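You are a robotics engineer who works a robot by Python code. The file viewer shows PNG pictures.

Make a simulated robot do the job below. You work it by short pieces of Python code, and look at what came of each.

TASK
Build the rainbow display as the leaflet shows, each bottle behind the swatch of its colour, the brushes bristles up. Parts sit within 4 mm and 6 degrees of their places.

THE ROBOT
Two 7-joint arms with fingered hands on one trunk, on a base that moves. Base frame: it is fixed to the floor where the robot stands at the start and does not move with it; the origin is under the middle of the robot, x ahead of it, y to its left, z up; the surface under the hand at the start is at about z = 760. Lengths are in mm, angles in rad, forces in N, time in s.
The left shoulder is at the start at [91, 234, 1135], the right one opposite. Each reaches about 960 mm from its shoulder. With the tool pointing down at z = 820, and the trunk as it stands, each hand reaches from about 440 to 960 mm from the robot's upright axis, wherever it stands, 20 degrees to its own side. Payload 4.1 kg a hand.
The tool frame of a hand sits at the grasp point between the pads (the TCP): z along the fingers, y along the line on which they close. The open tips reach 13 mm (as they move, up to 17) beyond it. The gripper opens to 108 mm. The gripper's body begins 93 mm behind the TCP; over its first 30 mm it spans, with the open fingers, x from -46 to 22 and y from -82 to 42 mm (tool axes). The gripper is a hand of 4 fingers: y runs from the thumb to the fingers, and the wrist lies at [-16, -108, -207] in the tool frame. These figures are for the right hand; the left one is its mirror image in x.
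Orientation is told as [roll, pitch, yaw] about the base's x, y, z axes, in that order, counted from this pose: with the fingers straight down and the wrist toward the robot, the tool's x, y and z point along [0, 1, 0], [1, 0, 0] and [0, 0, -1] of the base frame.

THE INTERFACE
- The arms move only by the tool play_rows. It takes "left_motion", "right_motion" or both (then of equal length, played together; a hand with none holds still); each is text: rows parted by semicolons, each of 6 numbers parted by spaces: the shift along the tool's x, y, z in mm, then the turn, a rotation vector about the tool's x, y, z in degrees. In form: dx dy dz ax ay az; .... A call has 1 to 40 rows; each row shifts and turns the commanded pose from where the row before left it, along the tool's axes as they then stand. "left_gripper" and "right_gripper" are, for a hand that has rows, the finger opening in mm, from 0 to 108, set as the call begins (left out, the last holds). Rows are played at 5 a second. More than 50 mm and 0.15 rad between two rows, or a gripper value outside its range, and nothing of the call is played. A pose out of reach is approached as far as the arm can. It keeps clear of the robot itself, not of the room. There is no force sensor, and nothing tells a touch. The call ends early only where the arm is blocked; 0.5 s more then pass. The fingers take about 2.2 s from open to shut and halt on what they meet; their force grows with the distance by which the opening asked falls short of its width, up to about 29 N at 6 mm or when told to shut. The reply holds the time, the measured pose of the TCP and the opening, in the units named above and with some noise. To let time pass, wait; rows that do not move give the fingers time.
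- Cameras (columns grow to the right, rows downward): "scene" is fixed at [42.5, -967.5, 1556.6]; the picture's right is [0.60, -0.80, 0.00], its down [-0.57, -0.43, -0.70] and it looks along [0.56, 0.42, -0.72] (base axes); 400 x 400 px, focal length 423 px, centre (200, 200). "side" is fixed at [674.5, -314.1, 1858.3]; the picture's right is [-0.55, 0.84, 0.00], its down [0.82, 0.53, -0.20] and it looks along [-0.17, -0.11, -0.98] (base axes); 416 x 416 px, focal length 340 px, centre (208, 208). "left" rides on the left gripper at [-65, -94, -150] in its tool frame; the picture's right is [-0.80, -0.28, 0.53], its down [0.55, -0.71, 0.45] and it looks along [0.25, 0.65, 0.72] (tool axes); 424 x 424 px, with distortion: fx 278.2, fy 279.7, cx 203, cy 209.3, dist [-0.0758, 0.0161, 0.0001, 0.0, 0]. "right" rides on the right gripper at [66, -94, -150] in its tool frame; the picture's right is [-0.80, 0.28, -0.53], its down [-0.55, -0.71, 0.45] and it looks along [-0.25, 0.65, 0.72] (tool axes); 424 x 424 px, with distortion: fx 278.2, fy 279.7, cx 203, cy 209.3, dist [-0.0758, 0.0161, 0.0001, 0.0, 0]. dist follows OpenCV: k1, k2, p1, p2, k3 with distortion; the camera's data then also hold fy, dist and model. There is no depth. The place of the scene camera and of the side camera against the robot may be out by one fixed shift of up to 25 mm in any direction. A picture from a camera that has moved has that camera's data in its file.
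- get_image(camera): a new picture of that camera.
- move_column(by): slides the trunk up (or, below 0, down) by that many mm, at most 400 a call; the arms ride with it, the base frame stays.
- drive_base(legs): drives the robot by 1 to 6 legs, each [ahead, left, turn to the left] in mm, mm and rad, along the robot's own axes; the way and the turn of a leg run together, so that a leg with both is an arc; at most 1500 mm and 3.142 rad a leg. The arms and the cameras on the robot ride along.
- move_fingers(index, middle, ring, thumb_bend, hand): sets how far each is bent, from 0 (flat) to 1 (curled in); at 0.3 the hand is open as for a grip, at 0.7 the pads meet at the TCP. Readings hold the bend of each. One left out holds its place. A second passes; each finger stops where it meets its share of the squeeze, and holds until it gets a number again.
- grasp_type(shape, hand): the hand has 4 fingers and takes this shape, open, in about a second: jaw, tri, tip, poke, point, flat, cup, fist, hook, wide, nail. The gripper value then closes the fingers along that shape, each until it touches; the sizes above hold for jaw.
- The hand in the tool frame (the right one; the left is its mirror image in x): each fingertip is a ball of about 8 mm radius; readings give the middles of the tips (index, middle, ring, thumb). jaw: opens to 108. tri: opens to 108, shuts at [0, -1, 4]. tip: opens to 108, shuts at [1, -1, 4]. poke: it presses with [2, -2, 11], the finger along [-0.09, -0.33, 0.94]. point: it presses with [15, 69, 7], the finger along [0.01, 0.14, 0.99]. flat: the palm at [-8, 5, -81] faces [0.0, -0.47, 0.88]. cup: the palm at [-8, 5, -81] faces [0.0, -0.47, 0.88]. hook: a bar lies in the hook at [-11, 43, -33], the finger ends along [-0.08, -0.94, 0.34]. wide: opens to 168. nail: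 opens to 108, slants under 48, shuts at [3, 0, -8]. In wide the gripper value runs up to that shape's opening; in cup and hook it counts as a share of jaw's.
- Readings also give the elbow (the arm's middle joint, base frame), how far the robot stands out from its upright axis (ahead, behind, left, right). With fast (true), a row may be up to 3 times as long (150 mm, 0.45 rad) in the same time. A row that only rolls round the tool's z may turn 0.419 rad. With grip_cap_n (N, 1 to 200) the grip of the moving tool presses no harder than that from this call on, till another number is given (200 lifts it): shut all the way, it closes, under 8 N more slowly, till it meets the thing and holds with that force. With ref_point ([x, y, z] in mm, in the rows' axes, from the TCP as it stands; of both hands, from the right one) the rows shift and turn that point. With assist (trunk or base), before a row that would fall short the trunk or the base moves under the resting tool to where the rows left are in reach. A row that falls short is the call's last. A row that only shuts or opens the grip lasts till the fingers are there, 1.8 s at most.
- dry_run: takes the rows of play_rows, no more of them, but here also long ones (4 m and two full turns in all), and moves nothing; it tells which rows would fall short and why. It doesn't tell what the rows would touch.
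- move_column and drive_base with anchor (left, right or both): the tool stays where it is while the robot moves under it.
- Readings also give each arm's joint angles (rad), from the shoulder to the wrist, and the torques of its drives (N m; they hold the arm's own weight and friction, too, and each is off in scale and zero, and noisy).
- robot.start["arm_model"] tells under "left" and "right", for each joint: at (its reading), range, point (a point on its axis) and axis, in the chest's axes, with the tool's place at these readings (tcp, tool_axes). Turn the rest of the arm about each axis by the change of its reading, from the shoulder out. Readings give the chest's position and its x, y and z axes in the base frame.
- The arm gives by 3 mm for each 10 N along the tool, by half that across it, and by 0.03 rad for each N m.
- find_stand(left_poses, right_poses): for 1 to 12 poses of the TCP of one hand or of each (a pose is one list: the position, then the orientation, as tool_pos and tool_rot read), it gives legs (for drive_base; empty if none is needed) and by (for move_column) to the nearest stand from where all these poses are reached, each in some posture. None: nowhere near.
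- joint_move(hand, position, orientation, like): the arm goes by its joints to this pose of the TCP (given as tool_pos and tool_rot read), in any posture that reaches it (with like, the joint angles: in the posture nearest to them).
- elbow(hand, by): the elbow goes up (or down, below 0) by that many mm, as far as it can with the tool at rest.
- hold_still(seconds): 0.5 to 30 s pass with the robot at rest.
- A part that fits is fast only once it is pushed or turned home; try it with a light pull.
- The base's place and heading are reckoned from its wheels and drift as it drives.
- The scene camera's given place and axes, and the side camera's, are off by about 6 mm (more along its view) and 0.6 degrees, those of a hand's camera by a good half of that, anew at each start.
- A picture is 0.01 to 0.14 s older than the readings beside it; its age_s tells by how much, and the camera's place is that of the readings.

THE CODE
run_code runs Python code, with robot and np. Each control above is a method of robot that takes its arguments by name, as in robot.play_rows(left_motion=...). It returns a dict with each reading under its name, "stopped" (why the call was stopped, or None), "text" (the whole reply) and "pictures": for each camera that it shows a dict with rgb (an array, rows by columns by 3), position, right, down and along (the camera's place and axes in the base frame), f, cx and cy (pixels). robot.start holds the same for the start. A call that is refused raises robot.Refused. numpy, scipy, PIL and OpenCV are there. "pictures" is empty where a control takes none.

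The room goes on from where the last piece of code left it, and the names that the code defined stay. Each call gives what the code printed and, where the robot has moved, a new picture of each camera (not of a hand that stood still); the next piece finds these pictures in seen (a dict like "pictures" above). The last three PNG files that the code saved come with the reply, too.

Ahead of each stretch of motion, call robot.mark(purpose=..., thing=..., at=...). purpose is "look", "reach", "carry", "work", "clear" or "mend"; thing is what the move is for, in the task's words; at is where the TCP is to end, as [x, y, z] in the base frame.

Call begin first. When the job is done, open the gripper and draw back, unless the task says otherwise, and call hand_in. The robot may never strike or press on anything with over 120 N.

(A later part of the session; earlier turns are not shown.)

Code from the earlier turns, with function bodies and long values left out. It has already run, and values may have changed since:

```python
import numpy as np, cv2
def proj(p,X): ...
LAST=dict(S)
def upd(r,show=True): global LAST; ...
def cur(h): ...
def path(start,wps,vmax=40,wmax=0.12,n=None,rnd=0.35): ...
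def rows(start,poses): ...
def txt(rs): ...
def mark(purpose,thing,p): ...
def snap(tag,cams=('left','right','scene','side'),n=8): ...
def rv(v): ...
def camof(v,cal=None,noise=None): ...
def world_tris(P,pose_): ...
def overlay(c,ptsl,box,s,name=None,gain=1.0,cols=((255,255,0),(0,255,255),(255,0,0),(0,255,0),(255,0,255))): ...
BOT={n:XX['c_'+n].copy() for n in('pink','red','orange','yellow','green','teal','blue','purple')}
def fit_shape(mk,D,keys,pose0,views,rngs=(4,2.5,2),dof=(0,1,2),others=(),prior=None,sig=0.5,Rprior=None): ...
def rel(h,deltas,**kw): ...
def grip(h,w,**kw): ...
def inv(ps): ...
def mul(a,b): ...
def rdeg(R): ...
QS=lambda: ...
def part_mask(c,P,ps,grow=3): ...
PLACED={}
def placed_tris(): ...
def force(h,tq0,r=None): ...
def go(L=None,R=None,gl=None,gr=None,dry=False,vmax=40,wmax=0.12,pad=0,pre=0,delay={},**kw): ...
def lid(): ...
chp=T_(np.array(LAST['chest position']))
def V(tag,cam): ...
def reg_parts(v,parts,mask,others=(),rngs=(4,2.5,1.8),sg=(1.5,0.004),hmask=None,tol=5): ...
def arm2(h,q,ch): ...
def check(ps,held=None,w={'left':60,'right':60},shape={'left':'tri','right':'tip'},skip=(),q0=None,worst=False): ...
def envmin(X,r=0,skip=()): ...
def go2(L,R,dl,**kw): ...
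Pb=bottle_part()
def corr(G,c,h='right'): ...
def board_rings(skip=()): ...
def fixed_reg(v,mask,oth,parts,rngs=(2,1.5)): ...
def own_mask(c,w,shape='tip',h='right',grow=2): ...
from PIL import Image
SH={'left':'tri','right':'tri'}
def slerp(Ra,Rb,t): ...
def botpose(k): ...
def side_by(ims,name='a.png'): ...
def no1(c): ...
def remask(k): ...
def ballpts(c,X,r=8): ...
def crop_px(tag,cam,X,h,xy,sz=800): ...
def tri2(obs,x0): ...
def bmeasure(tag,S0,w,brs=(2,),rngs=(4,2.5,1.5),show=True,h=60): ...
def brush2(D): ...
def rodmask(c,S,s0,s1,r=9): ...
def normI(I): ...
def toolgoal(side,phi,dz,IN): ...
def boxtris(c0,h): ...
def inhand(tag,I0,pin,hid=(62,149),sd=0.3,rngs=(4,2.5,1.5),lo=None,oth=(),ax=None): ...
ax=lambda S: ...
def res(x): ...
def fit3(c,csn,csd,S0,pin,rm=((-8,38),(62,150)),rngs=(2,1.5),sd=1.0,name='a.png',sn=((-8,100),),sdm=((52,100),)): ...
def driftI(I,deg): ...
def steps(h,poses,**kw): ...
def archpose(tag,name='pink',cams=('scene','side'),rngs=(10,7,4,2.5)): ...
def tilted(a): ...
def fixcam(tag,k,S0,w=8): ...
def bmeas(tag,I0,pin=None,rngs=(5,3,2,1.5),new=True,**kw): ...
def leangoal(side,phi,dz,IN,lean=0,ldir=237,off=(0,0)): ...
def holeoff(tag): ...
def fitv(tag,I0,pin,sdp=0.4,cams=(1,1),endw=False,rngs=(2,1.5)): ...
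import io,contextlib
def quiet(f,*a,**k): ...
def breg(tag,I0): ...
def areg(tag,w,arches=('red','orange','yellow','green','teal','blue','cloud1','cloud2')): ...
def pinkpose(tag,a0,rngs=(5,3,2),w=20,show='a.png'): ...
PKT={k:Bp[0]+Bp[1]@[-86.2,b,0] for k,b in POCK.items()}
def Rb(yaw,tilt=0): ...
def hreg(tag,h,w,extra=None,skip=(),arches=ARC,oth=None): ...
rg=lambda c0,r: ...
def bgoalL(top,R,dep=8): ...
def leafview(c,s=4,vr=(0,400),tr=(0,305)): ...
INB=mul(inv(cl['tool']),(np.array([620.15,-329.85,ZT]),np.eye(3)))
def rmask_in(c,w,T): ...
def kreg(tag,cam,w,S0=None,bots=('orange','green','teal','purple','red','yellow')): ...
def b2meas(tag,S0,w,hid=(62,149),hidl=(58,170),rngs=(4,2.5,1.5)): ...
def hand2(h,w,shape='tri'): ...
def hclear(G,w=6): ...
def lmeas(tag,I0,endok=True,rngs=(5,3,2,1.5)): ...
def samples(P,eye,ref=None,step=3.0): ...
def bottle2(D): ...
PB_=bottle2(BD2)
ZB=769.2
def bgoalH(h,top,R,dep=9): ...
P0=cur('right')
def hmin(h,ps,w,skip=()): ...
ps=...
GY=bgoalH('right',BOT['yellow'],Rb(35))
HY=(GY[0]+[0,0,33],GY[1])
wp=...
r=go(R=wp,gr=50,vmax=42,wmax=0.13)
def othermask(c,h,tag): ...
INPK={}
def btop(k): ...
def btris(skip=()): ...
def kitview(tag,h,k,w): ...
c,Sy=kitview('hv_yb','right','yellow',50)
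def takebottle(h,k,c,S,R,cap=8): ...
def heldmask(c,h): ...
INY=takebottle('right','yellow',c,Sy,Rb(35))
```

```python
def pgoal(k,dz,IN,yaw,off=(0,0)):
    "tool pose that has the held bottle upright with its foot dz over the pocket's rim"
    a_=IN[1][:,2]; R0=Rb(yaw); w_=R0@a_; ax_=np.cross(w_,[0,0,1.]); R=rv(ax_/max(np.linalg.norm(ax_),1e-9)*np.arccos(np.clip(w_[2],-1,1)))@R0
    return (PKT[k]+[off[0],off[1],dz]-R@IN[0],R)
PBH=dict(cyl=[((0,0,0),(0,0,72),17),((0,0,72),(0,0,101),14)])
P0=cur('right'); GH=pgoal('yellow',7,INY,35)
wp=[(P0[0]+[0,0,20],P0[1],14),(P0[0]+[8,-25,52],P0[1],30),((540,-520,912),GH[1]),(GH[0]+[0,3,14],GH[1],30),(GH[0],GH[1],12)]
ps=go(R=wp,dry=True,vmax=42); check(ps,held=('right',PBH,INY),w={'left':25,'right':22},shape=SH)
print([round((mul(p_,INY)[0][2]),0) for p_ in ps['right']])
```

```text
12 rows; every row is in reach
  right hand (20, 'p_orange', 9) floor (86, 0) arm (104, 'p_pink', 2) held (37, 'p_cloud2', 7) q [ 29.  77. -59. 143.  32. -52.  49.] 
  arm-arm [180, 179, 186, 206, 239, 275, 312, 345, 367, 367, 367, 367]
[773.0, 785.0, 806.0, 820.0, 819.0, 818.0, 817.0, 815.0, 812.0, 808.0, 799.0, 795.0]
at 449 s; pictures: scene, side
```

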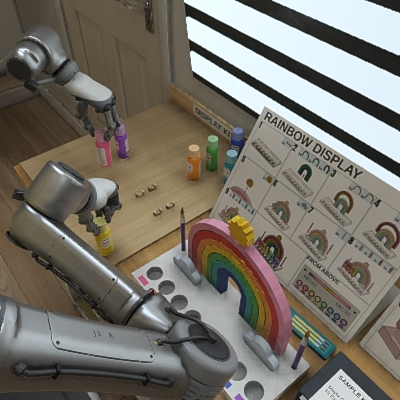

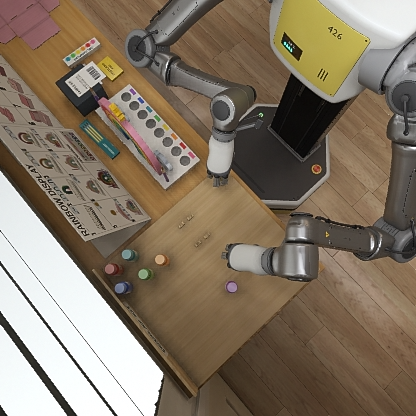

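```python
mark('carry','yellow bottle',GH[0]-[0,0,26])
r=go(R=wp,vmax=42); print(r['stopped'],LAST['right_fingertips'])
def pmeas(tag,h,k,IN,inside=False,rngs=(4,2.5,1.5),new=True):
    if new: snap(tag)
    v=V(tag,h); v['noise']=np.zeros(6); c=camof(v); w=LAST[h+'_width']; S0=mul(c['tool'],IN); mk=own_mask(c,w,'tri',h)|othermask(c,h,tag); m2=mk|part_mask(c,PBH,S0,3)
    oth=placed_tris()+btris()
    parts=[board_rings(tuple(INPK))]+[PLACED[n] for n in('cloud1','cloud2','blue','teal','green','yellow','orange','red')]+[(PB_,btop(n)) for n in INPK]
    with contextlib.redirect_stdout(io.StringIO()): reg_parts(v,parts,m2,oth+[lid()],rngs=(5,3,2,1.5),sg=(2.5,0.005))
    c=camof(v); T=c['tool']; S0=mul(T,IN); g0=S0[0]+S0[1][:,2]*88; vw=[(c,heldmask(c,h))]
    for n in('scene','side'):
        cf=camof(V(tag,n)); cf['tool']=T; mf=own_mask(cf,w,'tri',h,grow=0)
        try:
            with contextlib.redirect_stdout(io.StringIO()): cf=fixed_reg(V(tag,n),mf|part_mask(cf,PBH,S0,2),oth,[board_rings(tuple(INPK)),PLACED['pink'],PLACED['red']])
        except Exception as e_: cf['wt']=1
        cf['wt']=0.6; vw.append((cf,mf))
    pr=lambda ps:np.r_[(ps[0]+ps[1][:,2]*88-g0)/[1.5,1.5,0.7],(ps[1][:,1]@S0[1][:,0])*50]
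    with contextlib.redirect_stdout(io.StringIO()): S,_,vis=fit_shape(lambda D:PB_,{},[],S0,vw,rngs=rngs,dof=range(6),prior=pr,others=oth+([lid()] if inside else []),sig=0.4)
    I=mul(inv(T),S); print(k,'foot rel pocket',S[0]-PKT[k],'tilt',np.degrees(S[1][:2,2]),'| in hand foot',I[0],'change',I[0]-IN[0],'n',[len(x) for x in vis],'true-reading',T[0]-cur(h)[0])
    ims=[]
    for (cc,m),v1,hh,sz in zip(vw,vis,(58,70,70),(800,400,400)):
        X=S[0]+[0,0,35]; uv=proj(cc,X[None])[0]; hh=hh*cc['f']/np.linalg.norm(X-cc['position'])
        ims.append(Image.fromarray(overlay(cc,[v1,proj(cc,rg(PKT[k],17.7))],(uv[0]-hh,uv[1]-hh,uv[0]+hh,uv[1]+hh),sz/(2*hh),None,1.1)).crop((0,0,sz,sz)))
    im=Image.new('RGB',(1200,800)); im.paste(ims[0],(0,0)); im.paste(ims[1],(800,0)); im.paste(ims[2],(800,400)); im.save('a.png'); return c,S,I
c,S,INY2=pmeas('pre_yb','right','yellow',INY)
```

```text
right at [ 545.85 -593.27  889.12] err [-0.89  1.31 -1.29] rot err [-0.18  0.39  0.06] w 17.4 q [   5.   20.   -6.  142.   35. -103.   -1.] t 452.6
None [[9.9, 16.1, 5.5], [-9.1, 15.9, 3.2], [-26.6, -3.9, -71.1], [-0.9, -19.9, 2.3]]
yellow foot rel pocket [-1.16 -1.73  9.26] tilt [0.7  2.18] | in hand foot [-1.84 -1.7  94.07] change [-1.32 -1.18 -1.23] n [82, 22, 71] true-reading [ 0.75 -1.14  2.32]
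at 453 s; pictures: scene, right, side, a.png
```

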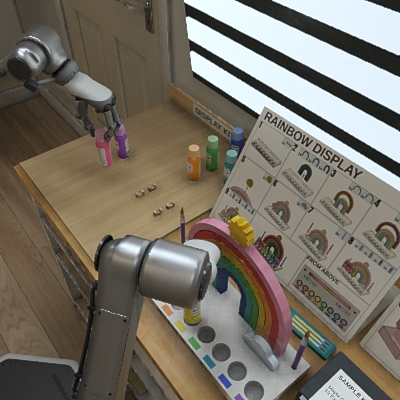

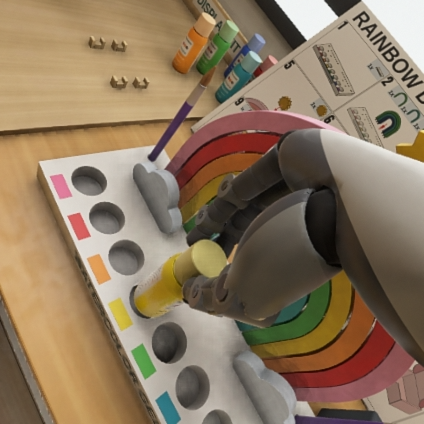

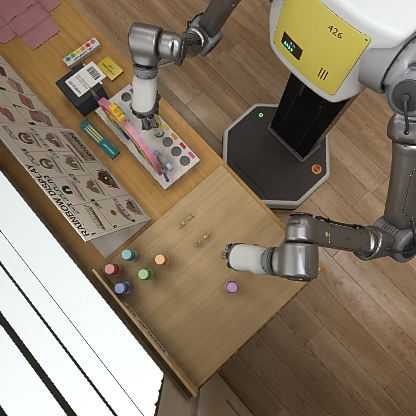

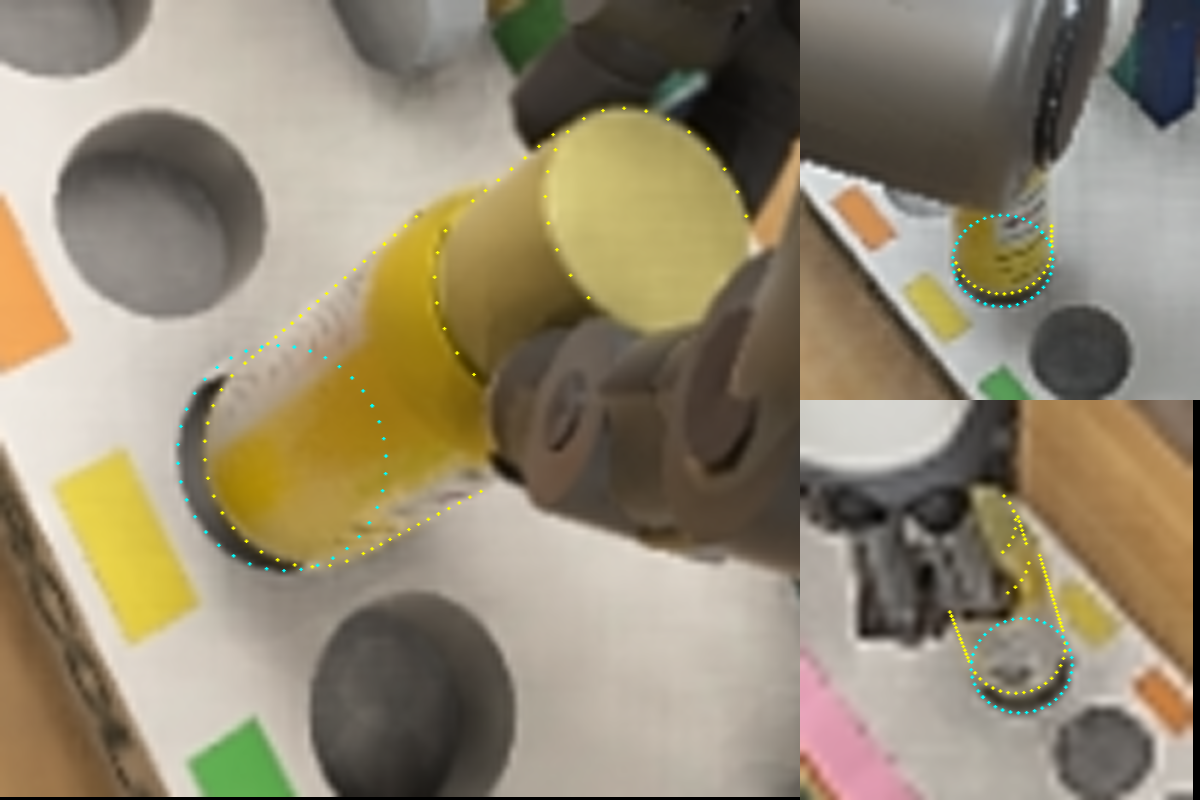

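```python
def glide(h,G,n=2,extra=(),**kw):
    P0=cur(h); ps=[(P0[0]+(G[0]-P0[0])*t,slerp(P0[1],G[1],t)) for t in(np.arange(1,n+1)/n)]
    for d in extra: ps.append((ps[-1][0]+np.array(d,float),G[1]))
    return steps(h,ps,**kw)
r=glide('right',corr(pgoal('yellow',2.5,INY2,35),c))
c,S,INY3=pmeas('al_yb','right','yellow',INY2,rngs=(2.5,1.5))
```

```text
right at [ 546.12 -595.63  882.33] w 16.9 tips [[9.9, 16.1, 5.5], [-9.1, 15.9, 3.2], [-26.6, -3.9, -71.1], [-0.9, -19.9, 2.3]] t 453.5 None
yellow foot rel pocket [0.64 0.1  2.33] tilt [-0.59 -0.35] | in hand foot [-2.02 -1.55 93.73] change [-0.18  0.16 -0.34] n [82, 0, 73] true-reading [ 0.47 -0.98  1.85]
at 454 s; pictures: scene, right, side, a.png
```

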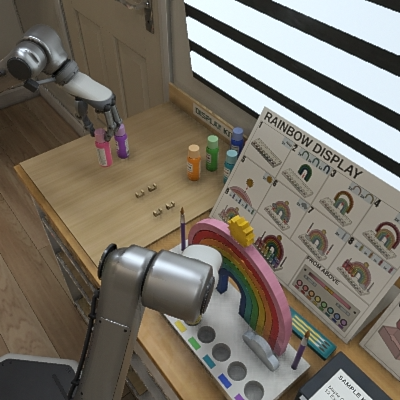

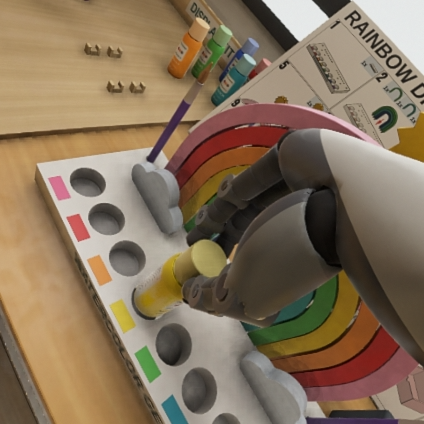

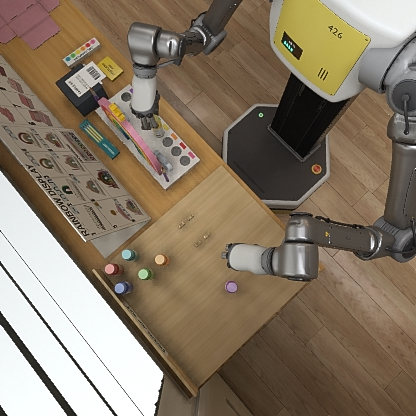

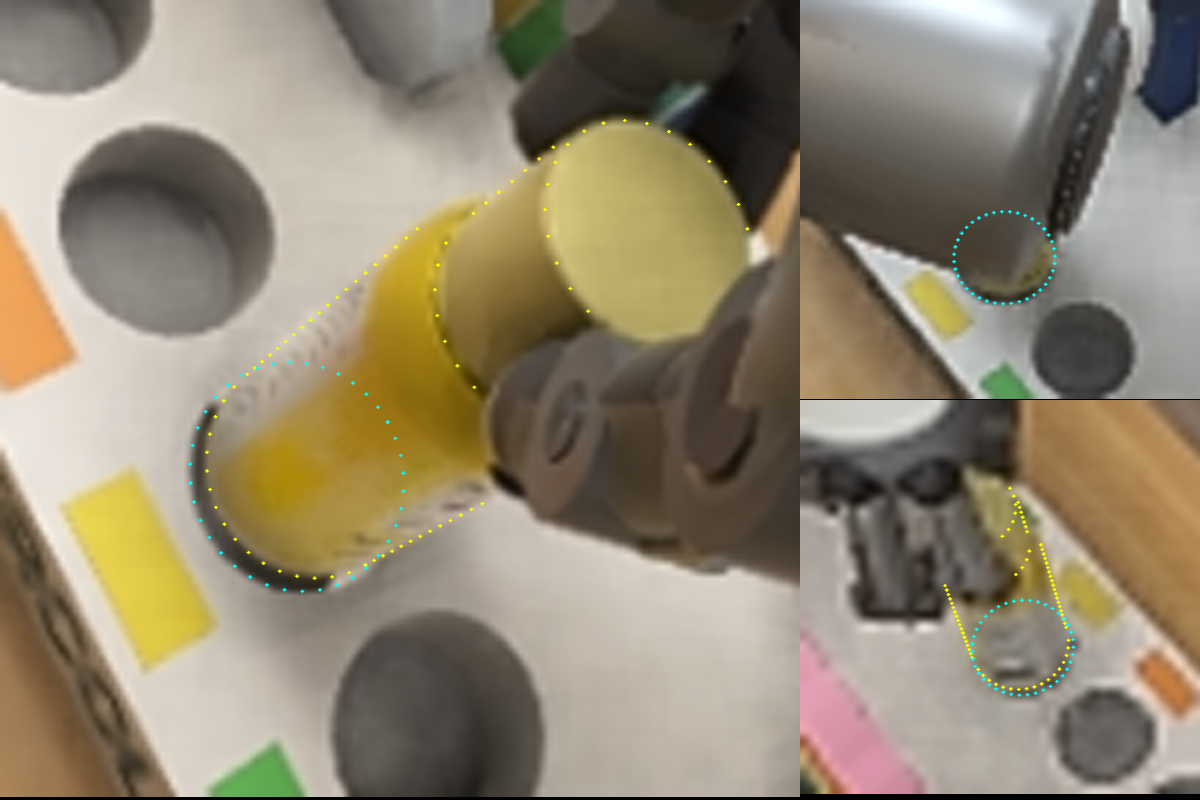

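```python
tq0=np.array(LAST['right_joint torques']); r=rel('right',[(-0.5,-0.1,-1),(0,0,-3),(0,0,-4)]); print(force('right',tq0))
c,S,INY4=pmeas('ins_yb','right','yellow',INY3,inside=True,rngs=(3,2,1.5))
```

```text
right at [ 545.86 -596.15  874.96] w 16.6 tips [[9.9, 16.1, 5.5], [-9.1, 15.9, 3.2], [-26.6, -3.9, -71.1], [-0.9, -19.9, 2.3]] tq [10.07, 4.0, 3.07, 5.36, -0.85, 0.78, -0.11] t 454.6
[ 0.42  0.02 -0.43]
yellow foot rel pocket [ 0.57 -0.88 -6.91] tilt [-0.93 -0.18] | in hand foot [-2.47 -0.8  94.18] change [-0.45  0.75  0.45] n [63, 0, 55] true-reading [-0.21 -1.35  0.41]
at 455 s; pictures: scene, right, side, a.png
```

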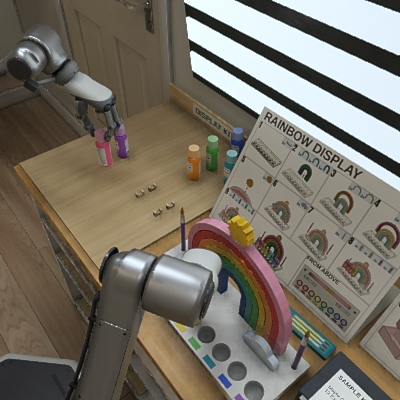

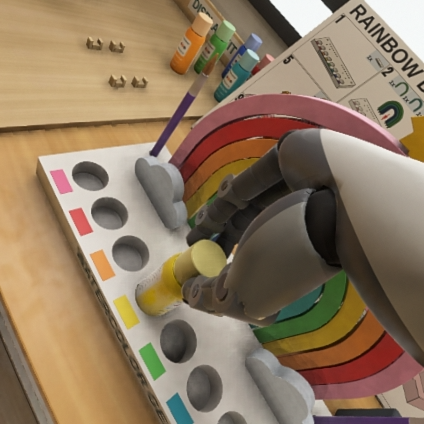

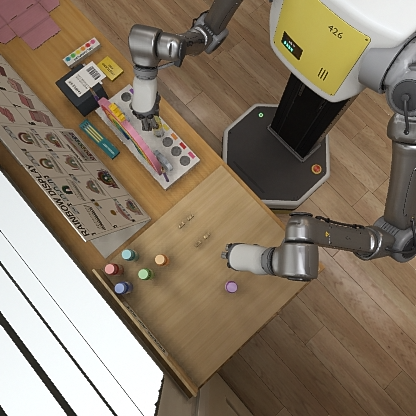

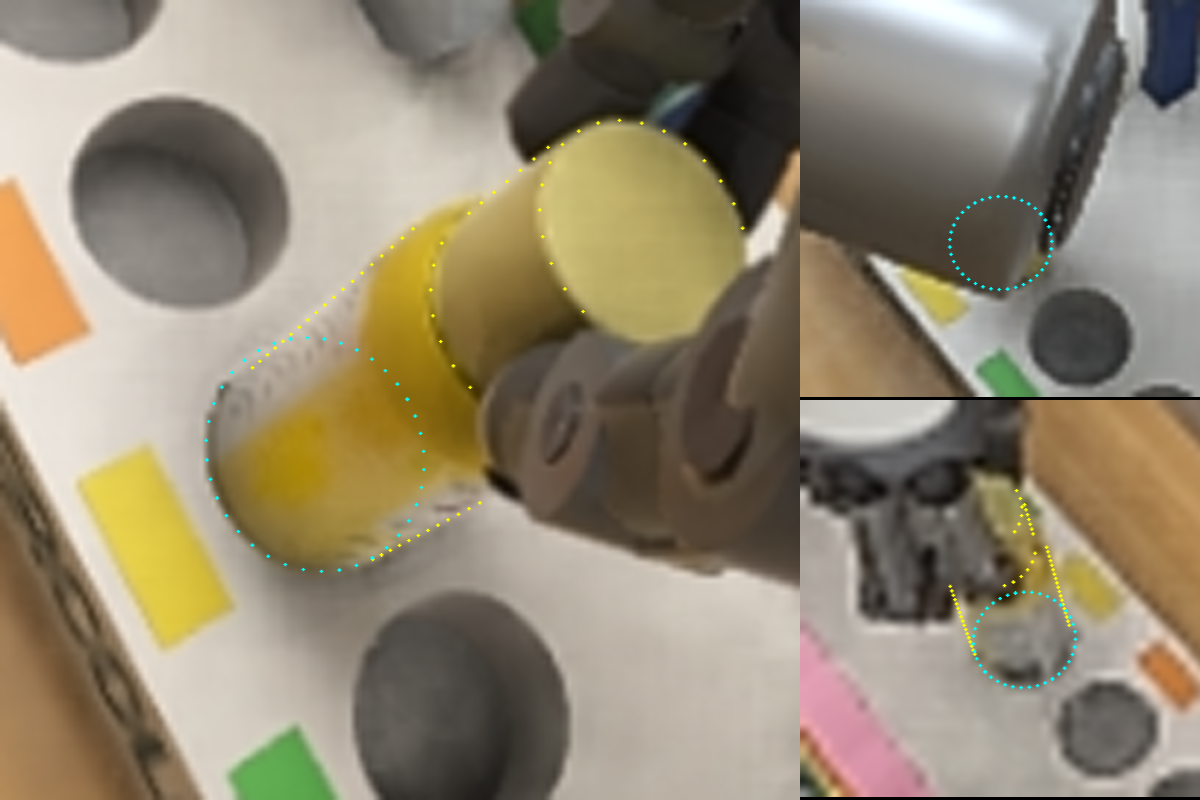

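```python
r=rel('right',[(0.3,0.8,-4),(0.3,0.3,-5),(0,0,-3.3)]); print(force('right',tq0))
c,S,INY5=pmeas('seat_yb','right','yellow',INY4,inside=True,rngs=(3,2,1.5))
# pink in the left hand
cl=kreg('done_b2','left',16); S0=mul(cl['tool'],INB); g0=S0[0]+S0[1][:,2]*88
vl=V('seat_yb','left'); vl['noise']=V('done_b2','left')['noise']; cl=camof(vl)
Sp_,_,vis=fit_shape(lambda D:PB_,{},[],mul(cl['tool'],INB),[(cl,heldmask(cl,'left'))],rngs=(5,3,2,1.5),dof=range(6),prior=lambda ps:np.r_[(ps[0]+ps[1][:,2]*88-g0)/[2,2,0.7],ps[1][0,1]*50],sig=0.4)
INP=mul(inv(cl['tool']),Sp_); print(INP[0],INP[0]+INP[1][:,2]*88,INB[0]); overlay(cl,[vis[0]],(160,200,320,360),5,'b.png',1.0);
```

```text
right at [ 546.59 -593.71  864.02] w 16.1 tips [[9.9, 16.1, 5.5], [-9.1, 15.9, 3.2], [-26.6, -3.9, -71.1], [-0.6, -19.9, 4.8]] tq [9.33, 4.13, 2.93, 5.17, -0.6, 0.94, -0.19] t 455.7
[ 0.01 -0.75  0.72]
yellow foot rel pocket [  0.64   0.13 -18.12] tilt [-0.35 -0.01] | in hand foot [-2.13 -1.85 93.97] change [ 0.34 -1.05 -0.21] n [53, 0, 49] true-reading [ 0.29 -2.38 -0.05]
  reg left 403 0 [-0.33  0.13  0.8 ] [0.01 0.31 0.09] res 0.15
  fit n [81] med 0.31 sd [0.46 0.17 1.22 0.41 0.42 2.  ]
[-3.38  0.42 90.47] [-3.25 -1.59  2.49] [-2.22  1.26 92.63]
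at 456 s; pictures: scene, right, side, a.png, b.png
```

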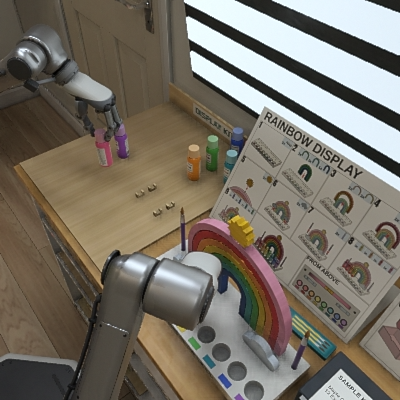

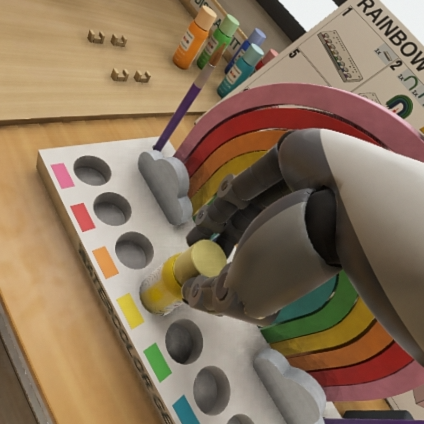

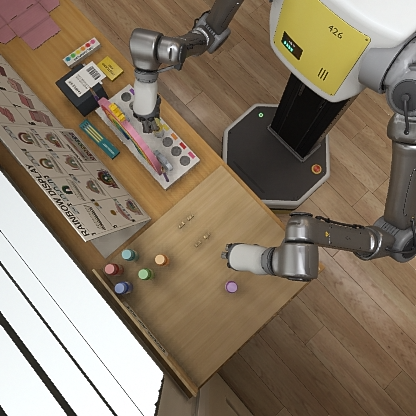

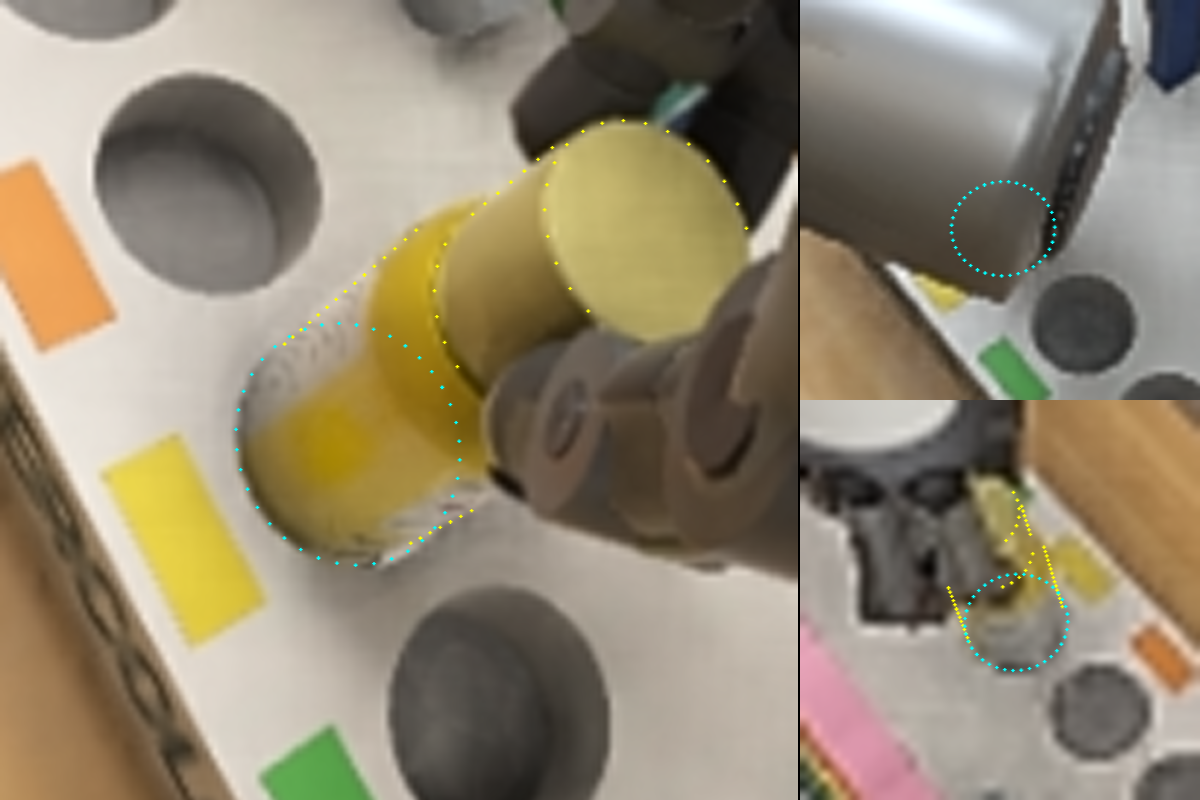

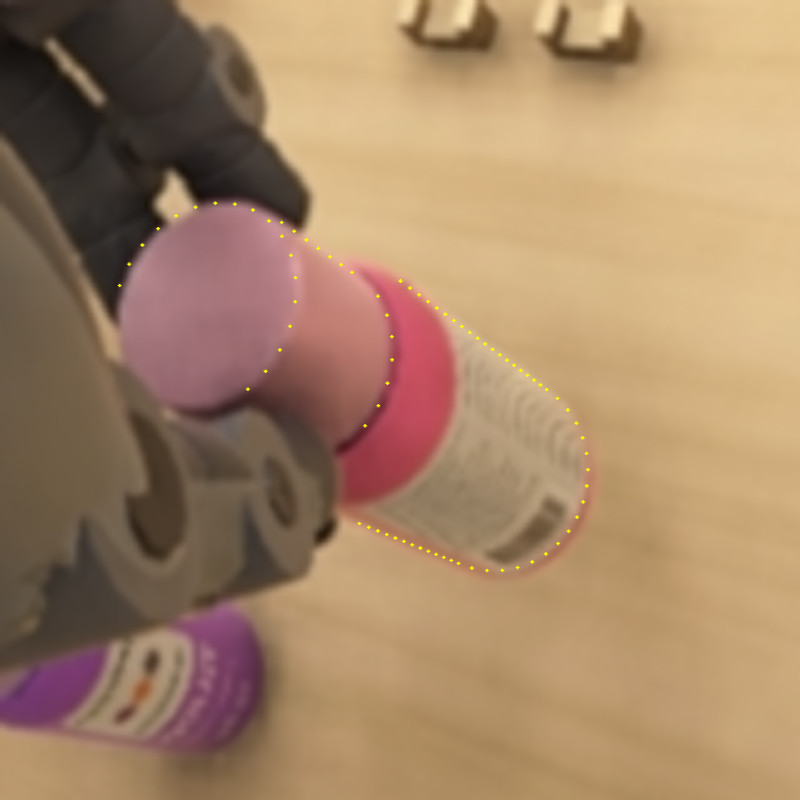

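```python
def setdown(k): 
    INPK[k]=1; BOT[k]=PKT[k]+[0,0,101-19.3]
setdown('yellow'); INP=(np.array([-3.3,0.6,92.]),INP[1])
P0=cur('right'); PL=cur('left'); GH=pgoal('pink',8,INP,-40)
R=[(P0[0]+[0,0,42],P0[1],16),((525,-700,935),P0[1]),((505,-950,965),Rb(35))]
L=[((565,-300,912),GH[1]),((548,-420,910),GH[1]),(GH[0]+[0,3,12],GH[1],25),(GH[0],GH[1],12)]
ps=go2([PL],R,2,dry=True); 
def go3(L,R,dL,dR,**kw):
    st={h:cur(h) for h in('left','right')}; vm=kw.pop('vmax',42); wm=kw.pop('wmax',0.13); dry=kw.pop('dry',False); gl=kw.pop('gl',None); gr=kw.pop('gr',None)
    ps={'left':[st['left']]*dL+path(st['left'],L,vm,wm),'right':[st['right']]*dR+path(st['right'],R,vm,wm)}; N=max(len(v) for v in ps.values()); a={}
    for h in ps: ps[h]=ps[h]+[ps[h][-1]]*(N-len(ps[h])); a[h+'_motion']=txt(rows(st[h],ps[h]))
    if dry:
        r=robot.dry_run(**a); print(N,'rows;',r['text'].split('\n')[0]); return ps
    if gl is not None:a['left_gripper']=gl
    if gr is not None:a['right_gripper']=gr
    r=upd(robot.play_rows(**a,**kw))
    for h in ps: print(h,'at',cur(h)[0],'err',cur(h)[0]-ps[h][-1][0],'w',r[h+'_width'],'q',np.round(np.degrees(r[h+'_joint angles'])),'t',r['t'],r['stopped'])
    return r
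ps=go3(L,R,4,3,dry=True); check(ps,held=('left',PBH,INP),w={'left':22,'right':42},shape=SH,skip=('yellow',)); print(hmin('right',ps,42)[:9])
```

```text
15 rows; every row is in reach
16 rows; every row is in reach
  left hand (19, 'p_brush2', 14) floor (67, 'arm', 10) arm (189, 'p_brush2', 15) held (31, 'p_cloud2', 14) q [ 38.  13. -61. 123.  19. -95.  45.] 
  right hand (20, 'p_green', 0) floor (19, 'arm', 0) arm (125, 'p_sun', 0) held None q [-12.  58.  36. 113.  87. -89. -29.] 
  arm-arm [368, 368, 368, 368, 368, 360, 340, 339, 339, 339, 329, 300, 282, 273, 274, 276]
[('b_yellow', 4), ('b_yellow', 4), ('b_yellow', 4), ('b_yellow', 4), ('b_yellow', 6), ('b_yellow', 20), ('p_orange', 25), ('p_pink', 33), ('p_pink', 42)]
at 456 s; pictures: scene, side
```

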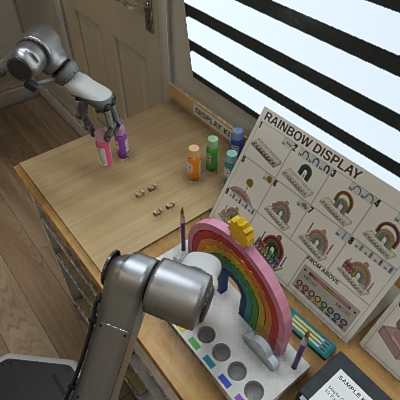

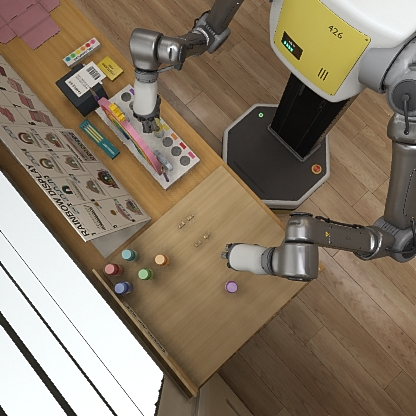

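```python
mark('carry','pink bottle',GH[0]-[0,0,27])
r=go3(L,R,4,3,gr=42)
c,S,INP2=pmeas('pre_pinkb','left','pink',INP)
```

```text
left at [ 550.5  -458.59  887.7 ] err [-0.16  2.19 -0.54] w 19.1 q [ 39.  14. -61. 123.  19. -94.  45.] t 461.2 None
right at [ 506.2  -950.28  963.78] err [ 1.2  -0.28 -1.22] w 42.6 q [ -7.  53.  39. 114.  83. -97. -30.] t 461.2 None
pink foot rel pocket [-3.81  3.31  7.48] tilt [ 2.13 -1.02] | in hand foot [-4.69 -2.65 91.88] change [-1.39 -3.25 -0.12] n [83, 89, 35] true-reading [-0.26 -0.02 -0.17]
at 461 s; pictures: scene, right, left, side, a.png
```

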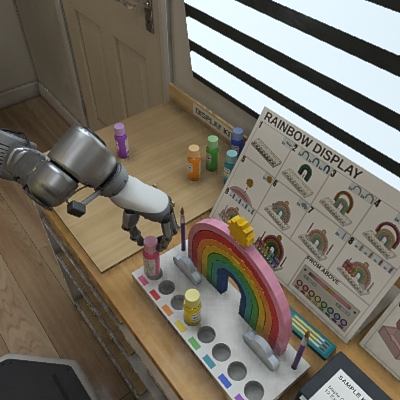

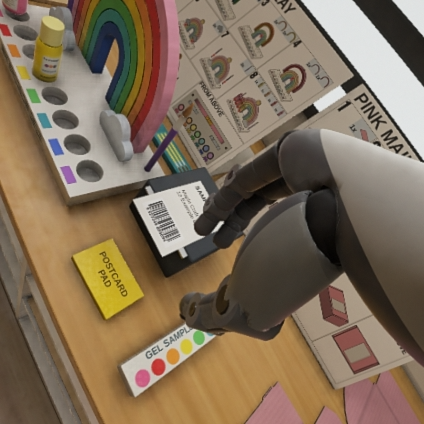

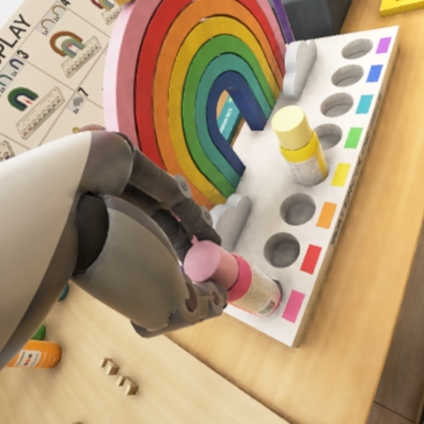

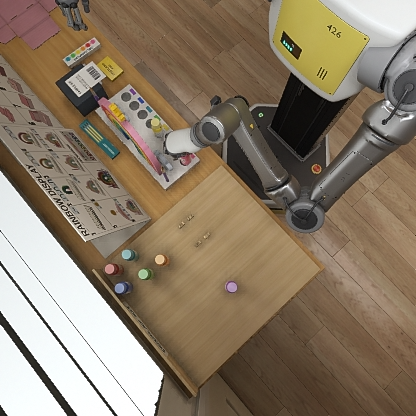

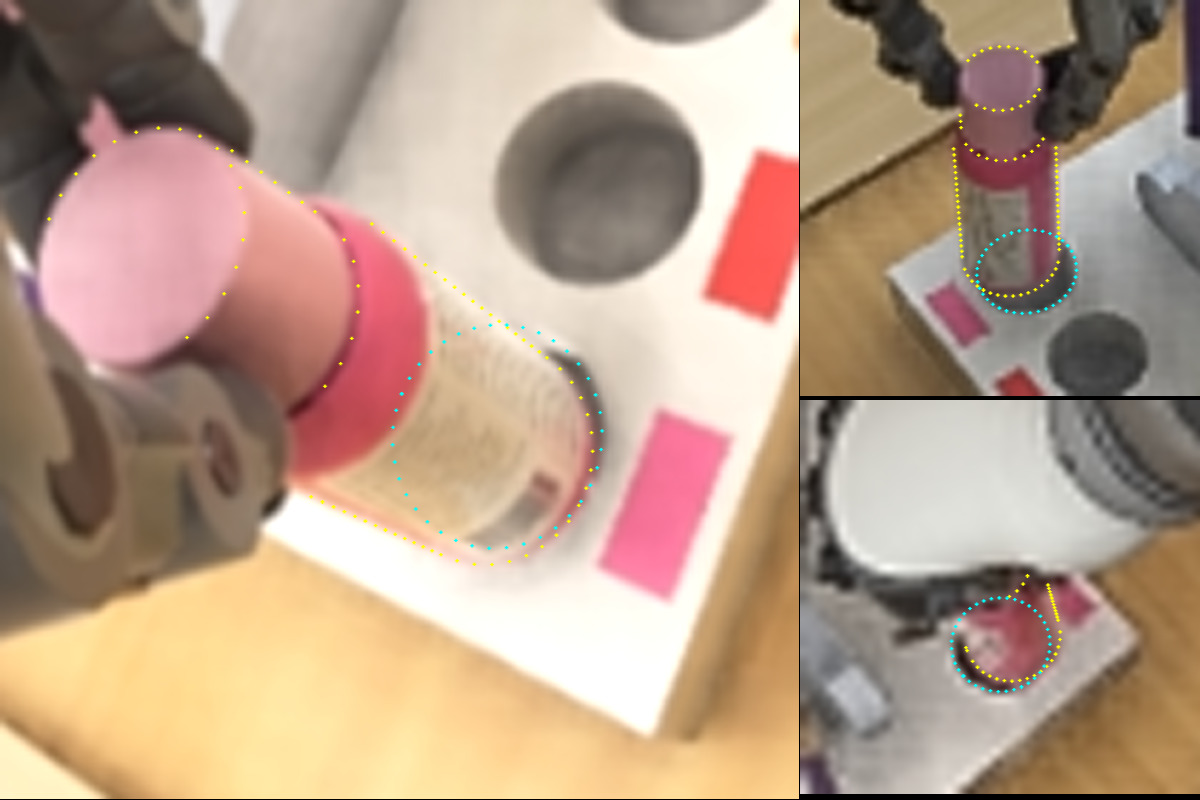

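```python
r=glide('left',corr(pgoal('pink',2.8,INP2,-40),c,'left'))
c,S,INP3=pmeas('al_pinkb','left','pink',INP2,rngs=(2.5,1.5))
```

```text
left at [ 551.37 -459.49  883.79] w 18.4 tips [[-10.5, 16.9, 4.4], [9.4, 13.9, 4.6], [26.3, -5.0, -70.9], [0.9, -20.7, 1.9]] t 462.1 None
pink foot rel pocket [-0.   -1.07  3.09] tilt [-0.22  0.21] | in hand foot [-4.99 -2.42 91.82] change [-0.3   0.23 -0.05] n [82, 89, 34] true-reading [-0.81 -1.59 -0.55]
at 462 s; pictures: scene, left, side, a.png
```

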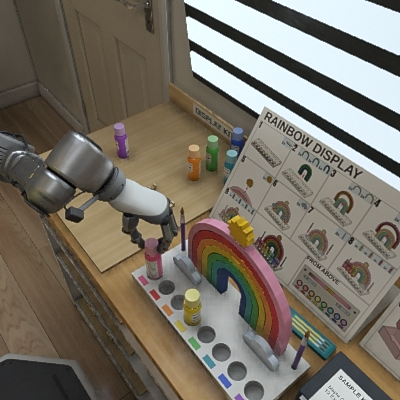

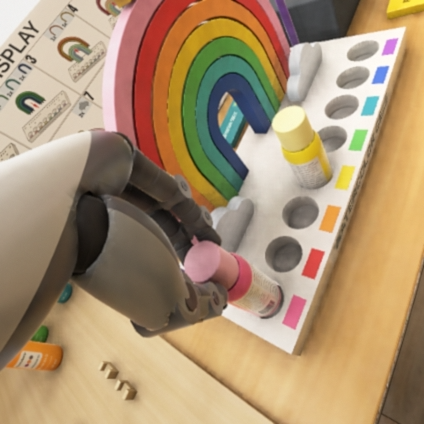

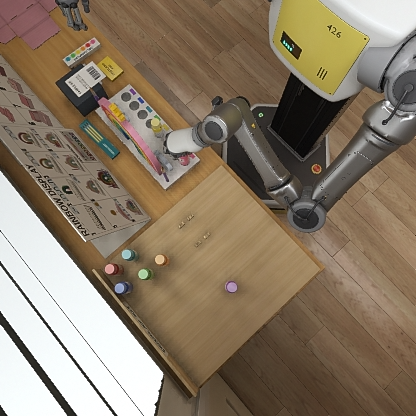

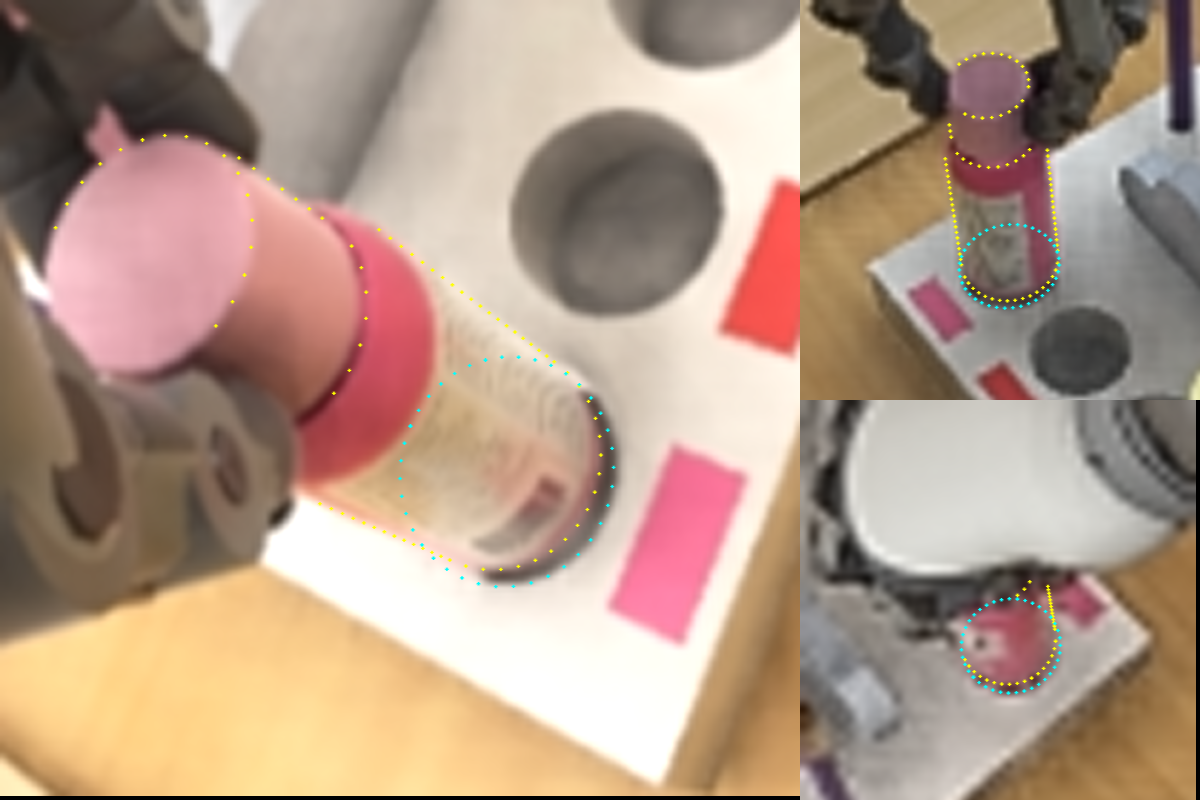

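```python
def insert(h,k,S,IN,floor=-18.8):
    d=S[0]-PKT[k]; tq=np.array(LAST[h+'_joint torques']); dz=d[2]+5.0
    rel(h,[(-d[0],-d[1],-min(1,max(d[2]-1.5,0))),(0,0,-(dz-1)*0.42),(0,0,-(dz-1)*0.58)]); f=force(h,tq); print('force',f)
    c,S2,I2=pmeas('ins_'+k+'b',h,k,IN,inside=True,rngs=(3,2,1.5)); d=S2[0]-PKT[k]
    if d[2]>-3 or f[2]>3.5 or I2[0][2]-IN[0][2]<-1.5: print('NOT IN'); return c,S2,I2,False
    g=S2[0]+S2[1][:,2]*88-PKT[k]; dz=floor-d[2]; print('cap offset',g[:2])
    rel(h,[(-g[0]*.3,-g[1]*.3,dz*.33),(-g[0]*.3,-g[1]*.3,dz*.4),(0,0,dz*.27)]); print('force',force(h,tq))
    c,S3,I3=pmeas('seat_'+k+'b',h,k,I2,inside=True,rngs=(3,2,1.5)); return c,S3,I3,True
c,S,INP4,ok=insert('left','pink',S,INP3)
```

```text
left at [ 550.97 -458.95  876.05] w 18.6 tips [[-10.5, 16.9, 4.4], [9.4, 13.9, 4.6], [26.3, -5.0, -70.9], [0.9, -20.7, 1.9]] tq [17.16, -5.15, 4.26, 5.71, -0.96, 0.64, 0.08] t 463.2
force [-0.37 -0.09  0.36]
pink foot rel pocket [-0.23 -0.24 -4.41] tilt [0.06 0.09] | in hand foot [-5.1  -2.52 92.14] change [-0.11 -0.11  0.32] n [65, 71, 16] true-reading [-0.47 -1.3   0.02]
cap offset [-0.14 -0.1 ]
left at [ 551.06 -458.11  861.31] w 18.7 tips [[-10.5, 16.9, 4.4], [9.4, 13.9, 4.6], [26.3, -5.0, -70.9], [0.9, -20.7, 1.9]] tq [16.85, -4.72, 4.23, 6.03, -1.0, 0.66, 0.02] t 464.3
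force [-0.09 -0.57  0.09]
pink foot rel pocket [ -0.03   0.19 -18.84] tilt [-0.07 -0.1 ] | in hand foot [-4.8  -2.6  92.21] change [ 0.31 -0.07  0.07] n [55, 64, 11] true-reading [-0.64 -2.    0.4 ]
at 464 s; pictures: scene, left, side, a.png
```

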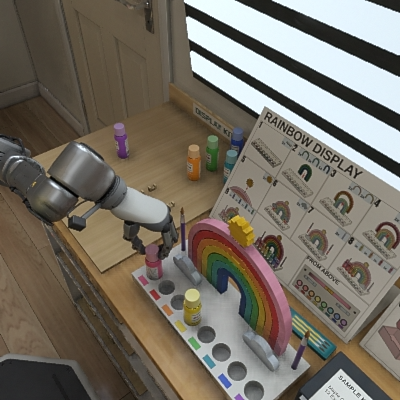

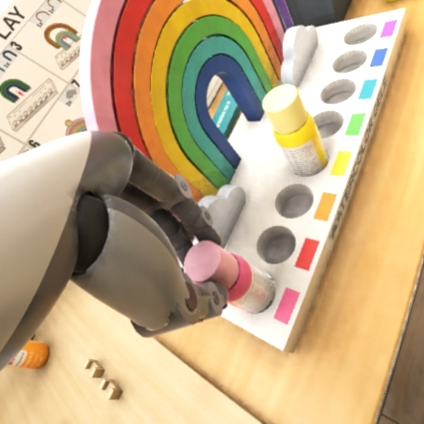

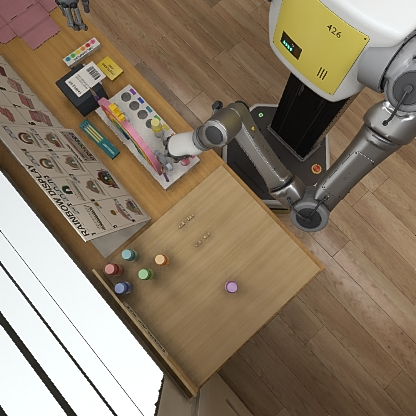

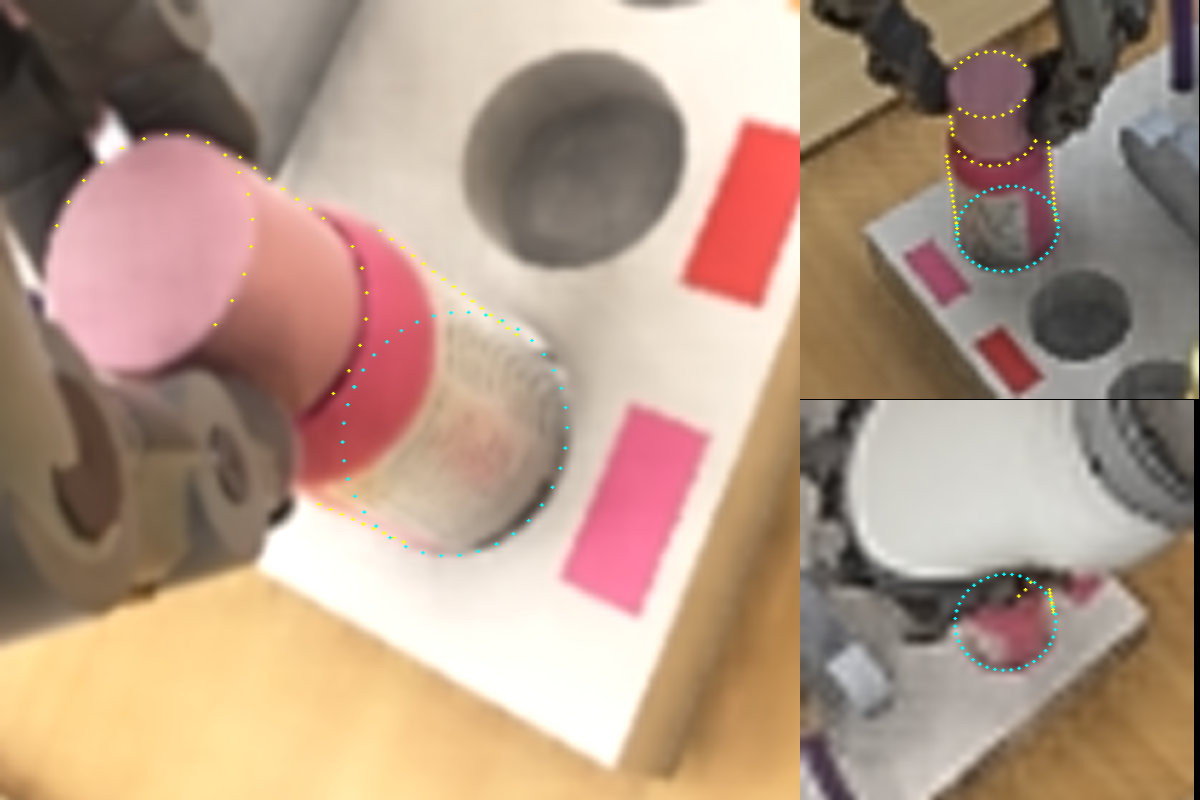

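```python
cl=camof(V('seat_pinkb','left')); Sy,_,vis=fit_shape(lambda D:PB_,{},[],btop('yellow'),[(cl,None),(camof(V('seat_pinkb','scene')),None)],rngs=(3,2,1.5),dof=range(5),others=[lid()]); print('yellow',Sy[0]-PKT['yellow'],rdeg(Sy[1]))
side_by([Image.fromarray(overlay(camof(V('pre_b2','right')),[],(150,0,350,200),4,None,1.8)),Image.fromarray(overlay(camof(V('seat_pinkb','scene')),[],(140,30,300,190),5,None,1.3))],'a.png')
side_by([Image.fromarray(overlay(camof(V('seat_pinkb','side')),[],(50,220,250,416),4,None,1.2)),Image.fromarray(overlay(camof(V('hv_b1','right')),[],(0,0,424,212),1.9,None,1.3))],'b.png')
```

```text
fit n [83, 82] med 0.26 sd [0.35 0.43 0.19 0.49 0.44]
yellow [  0.1   -0.25 -18.96] [-0.75  0.1  -0.  ]
at 464 s; pictures: a.png, b.png
```

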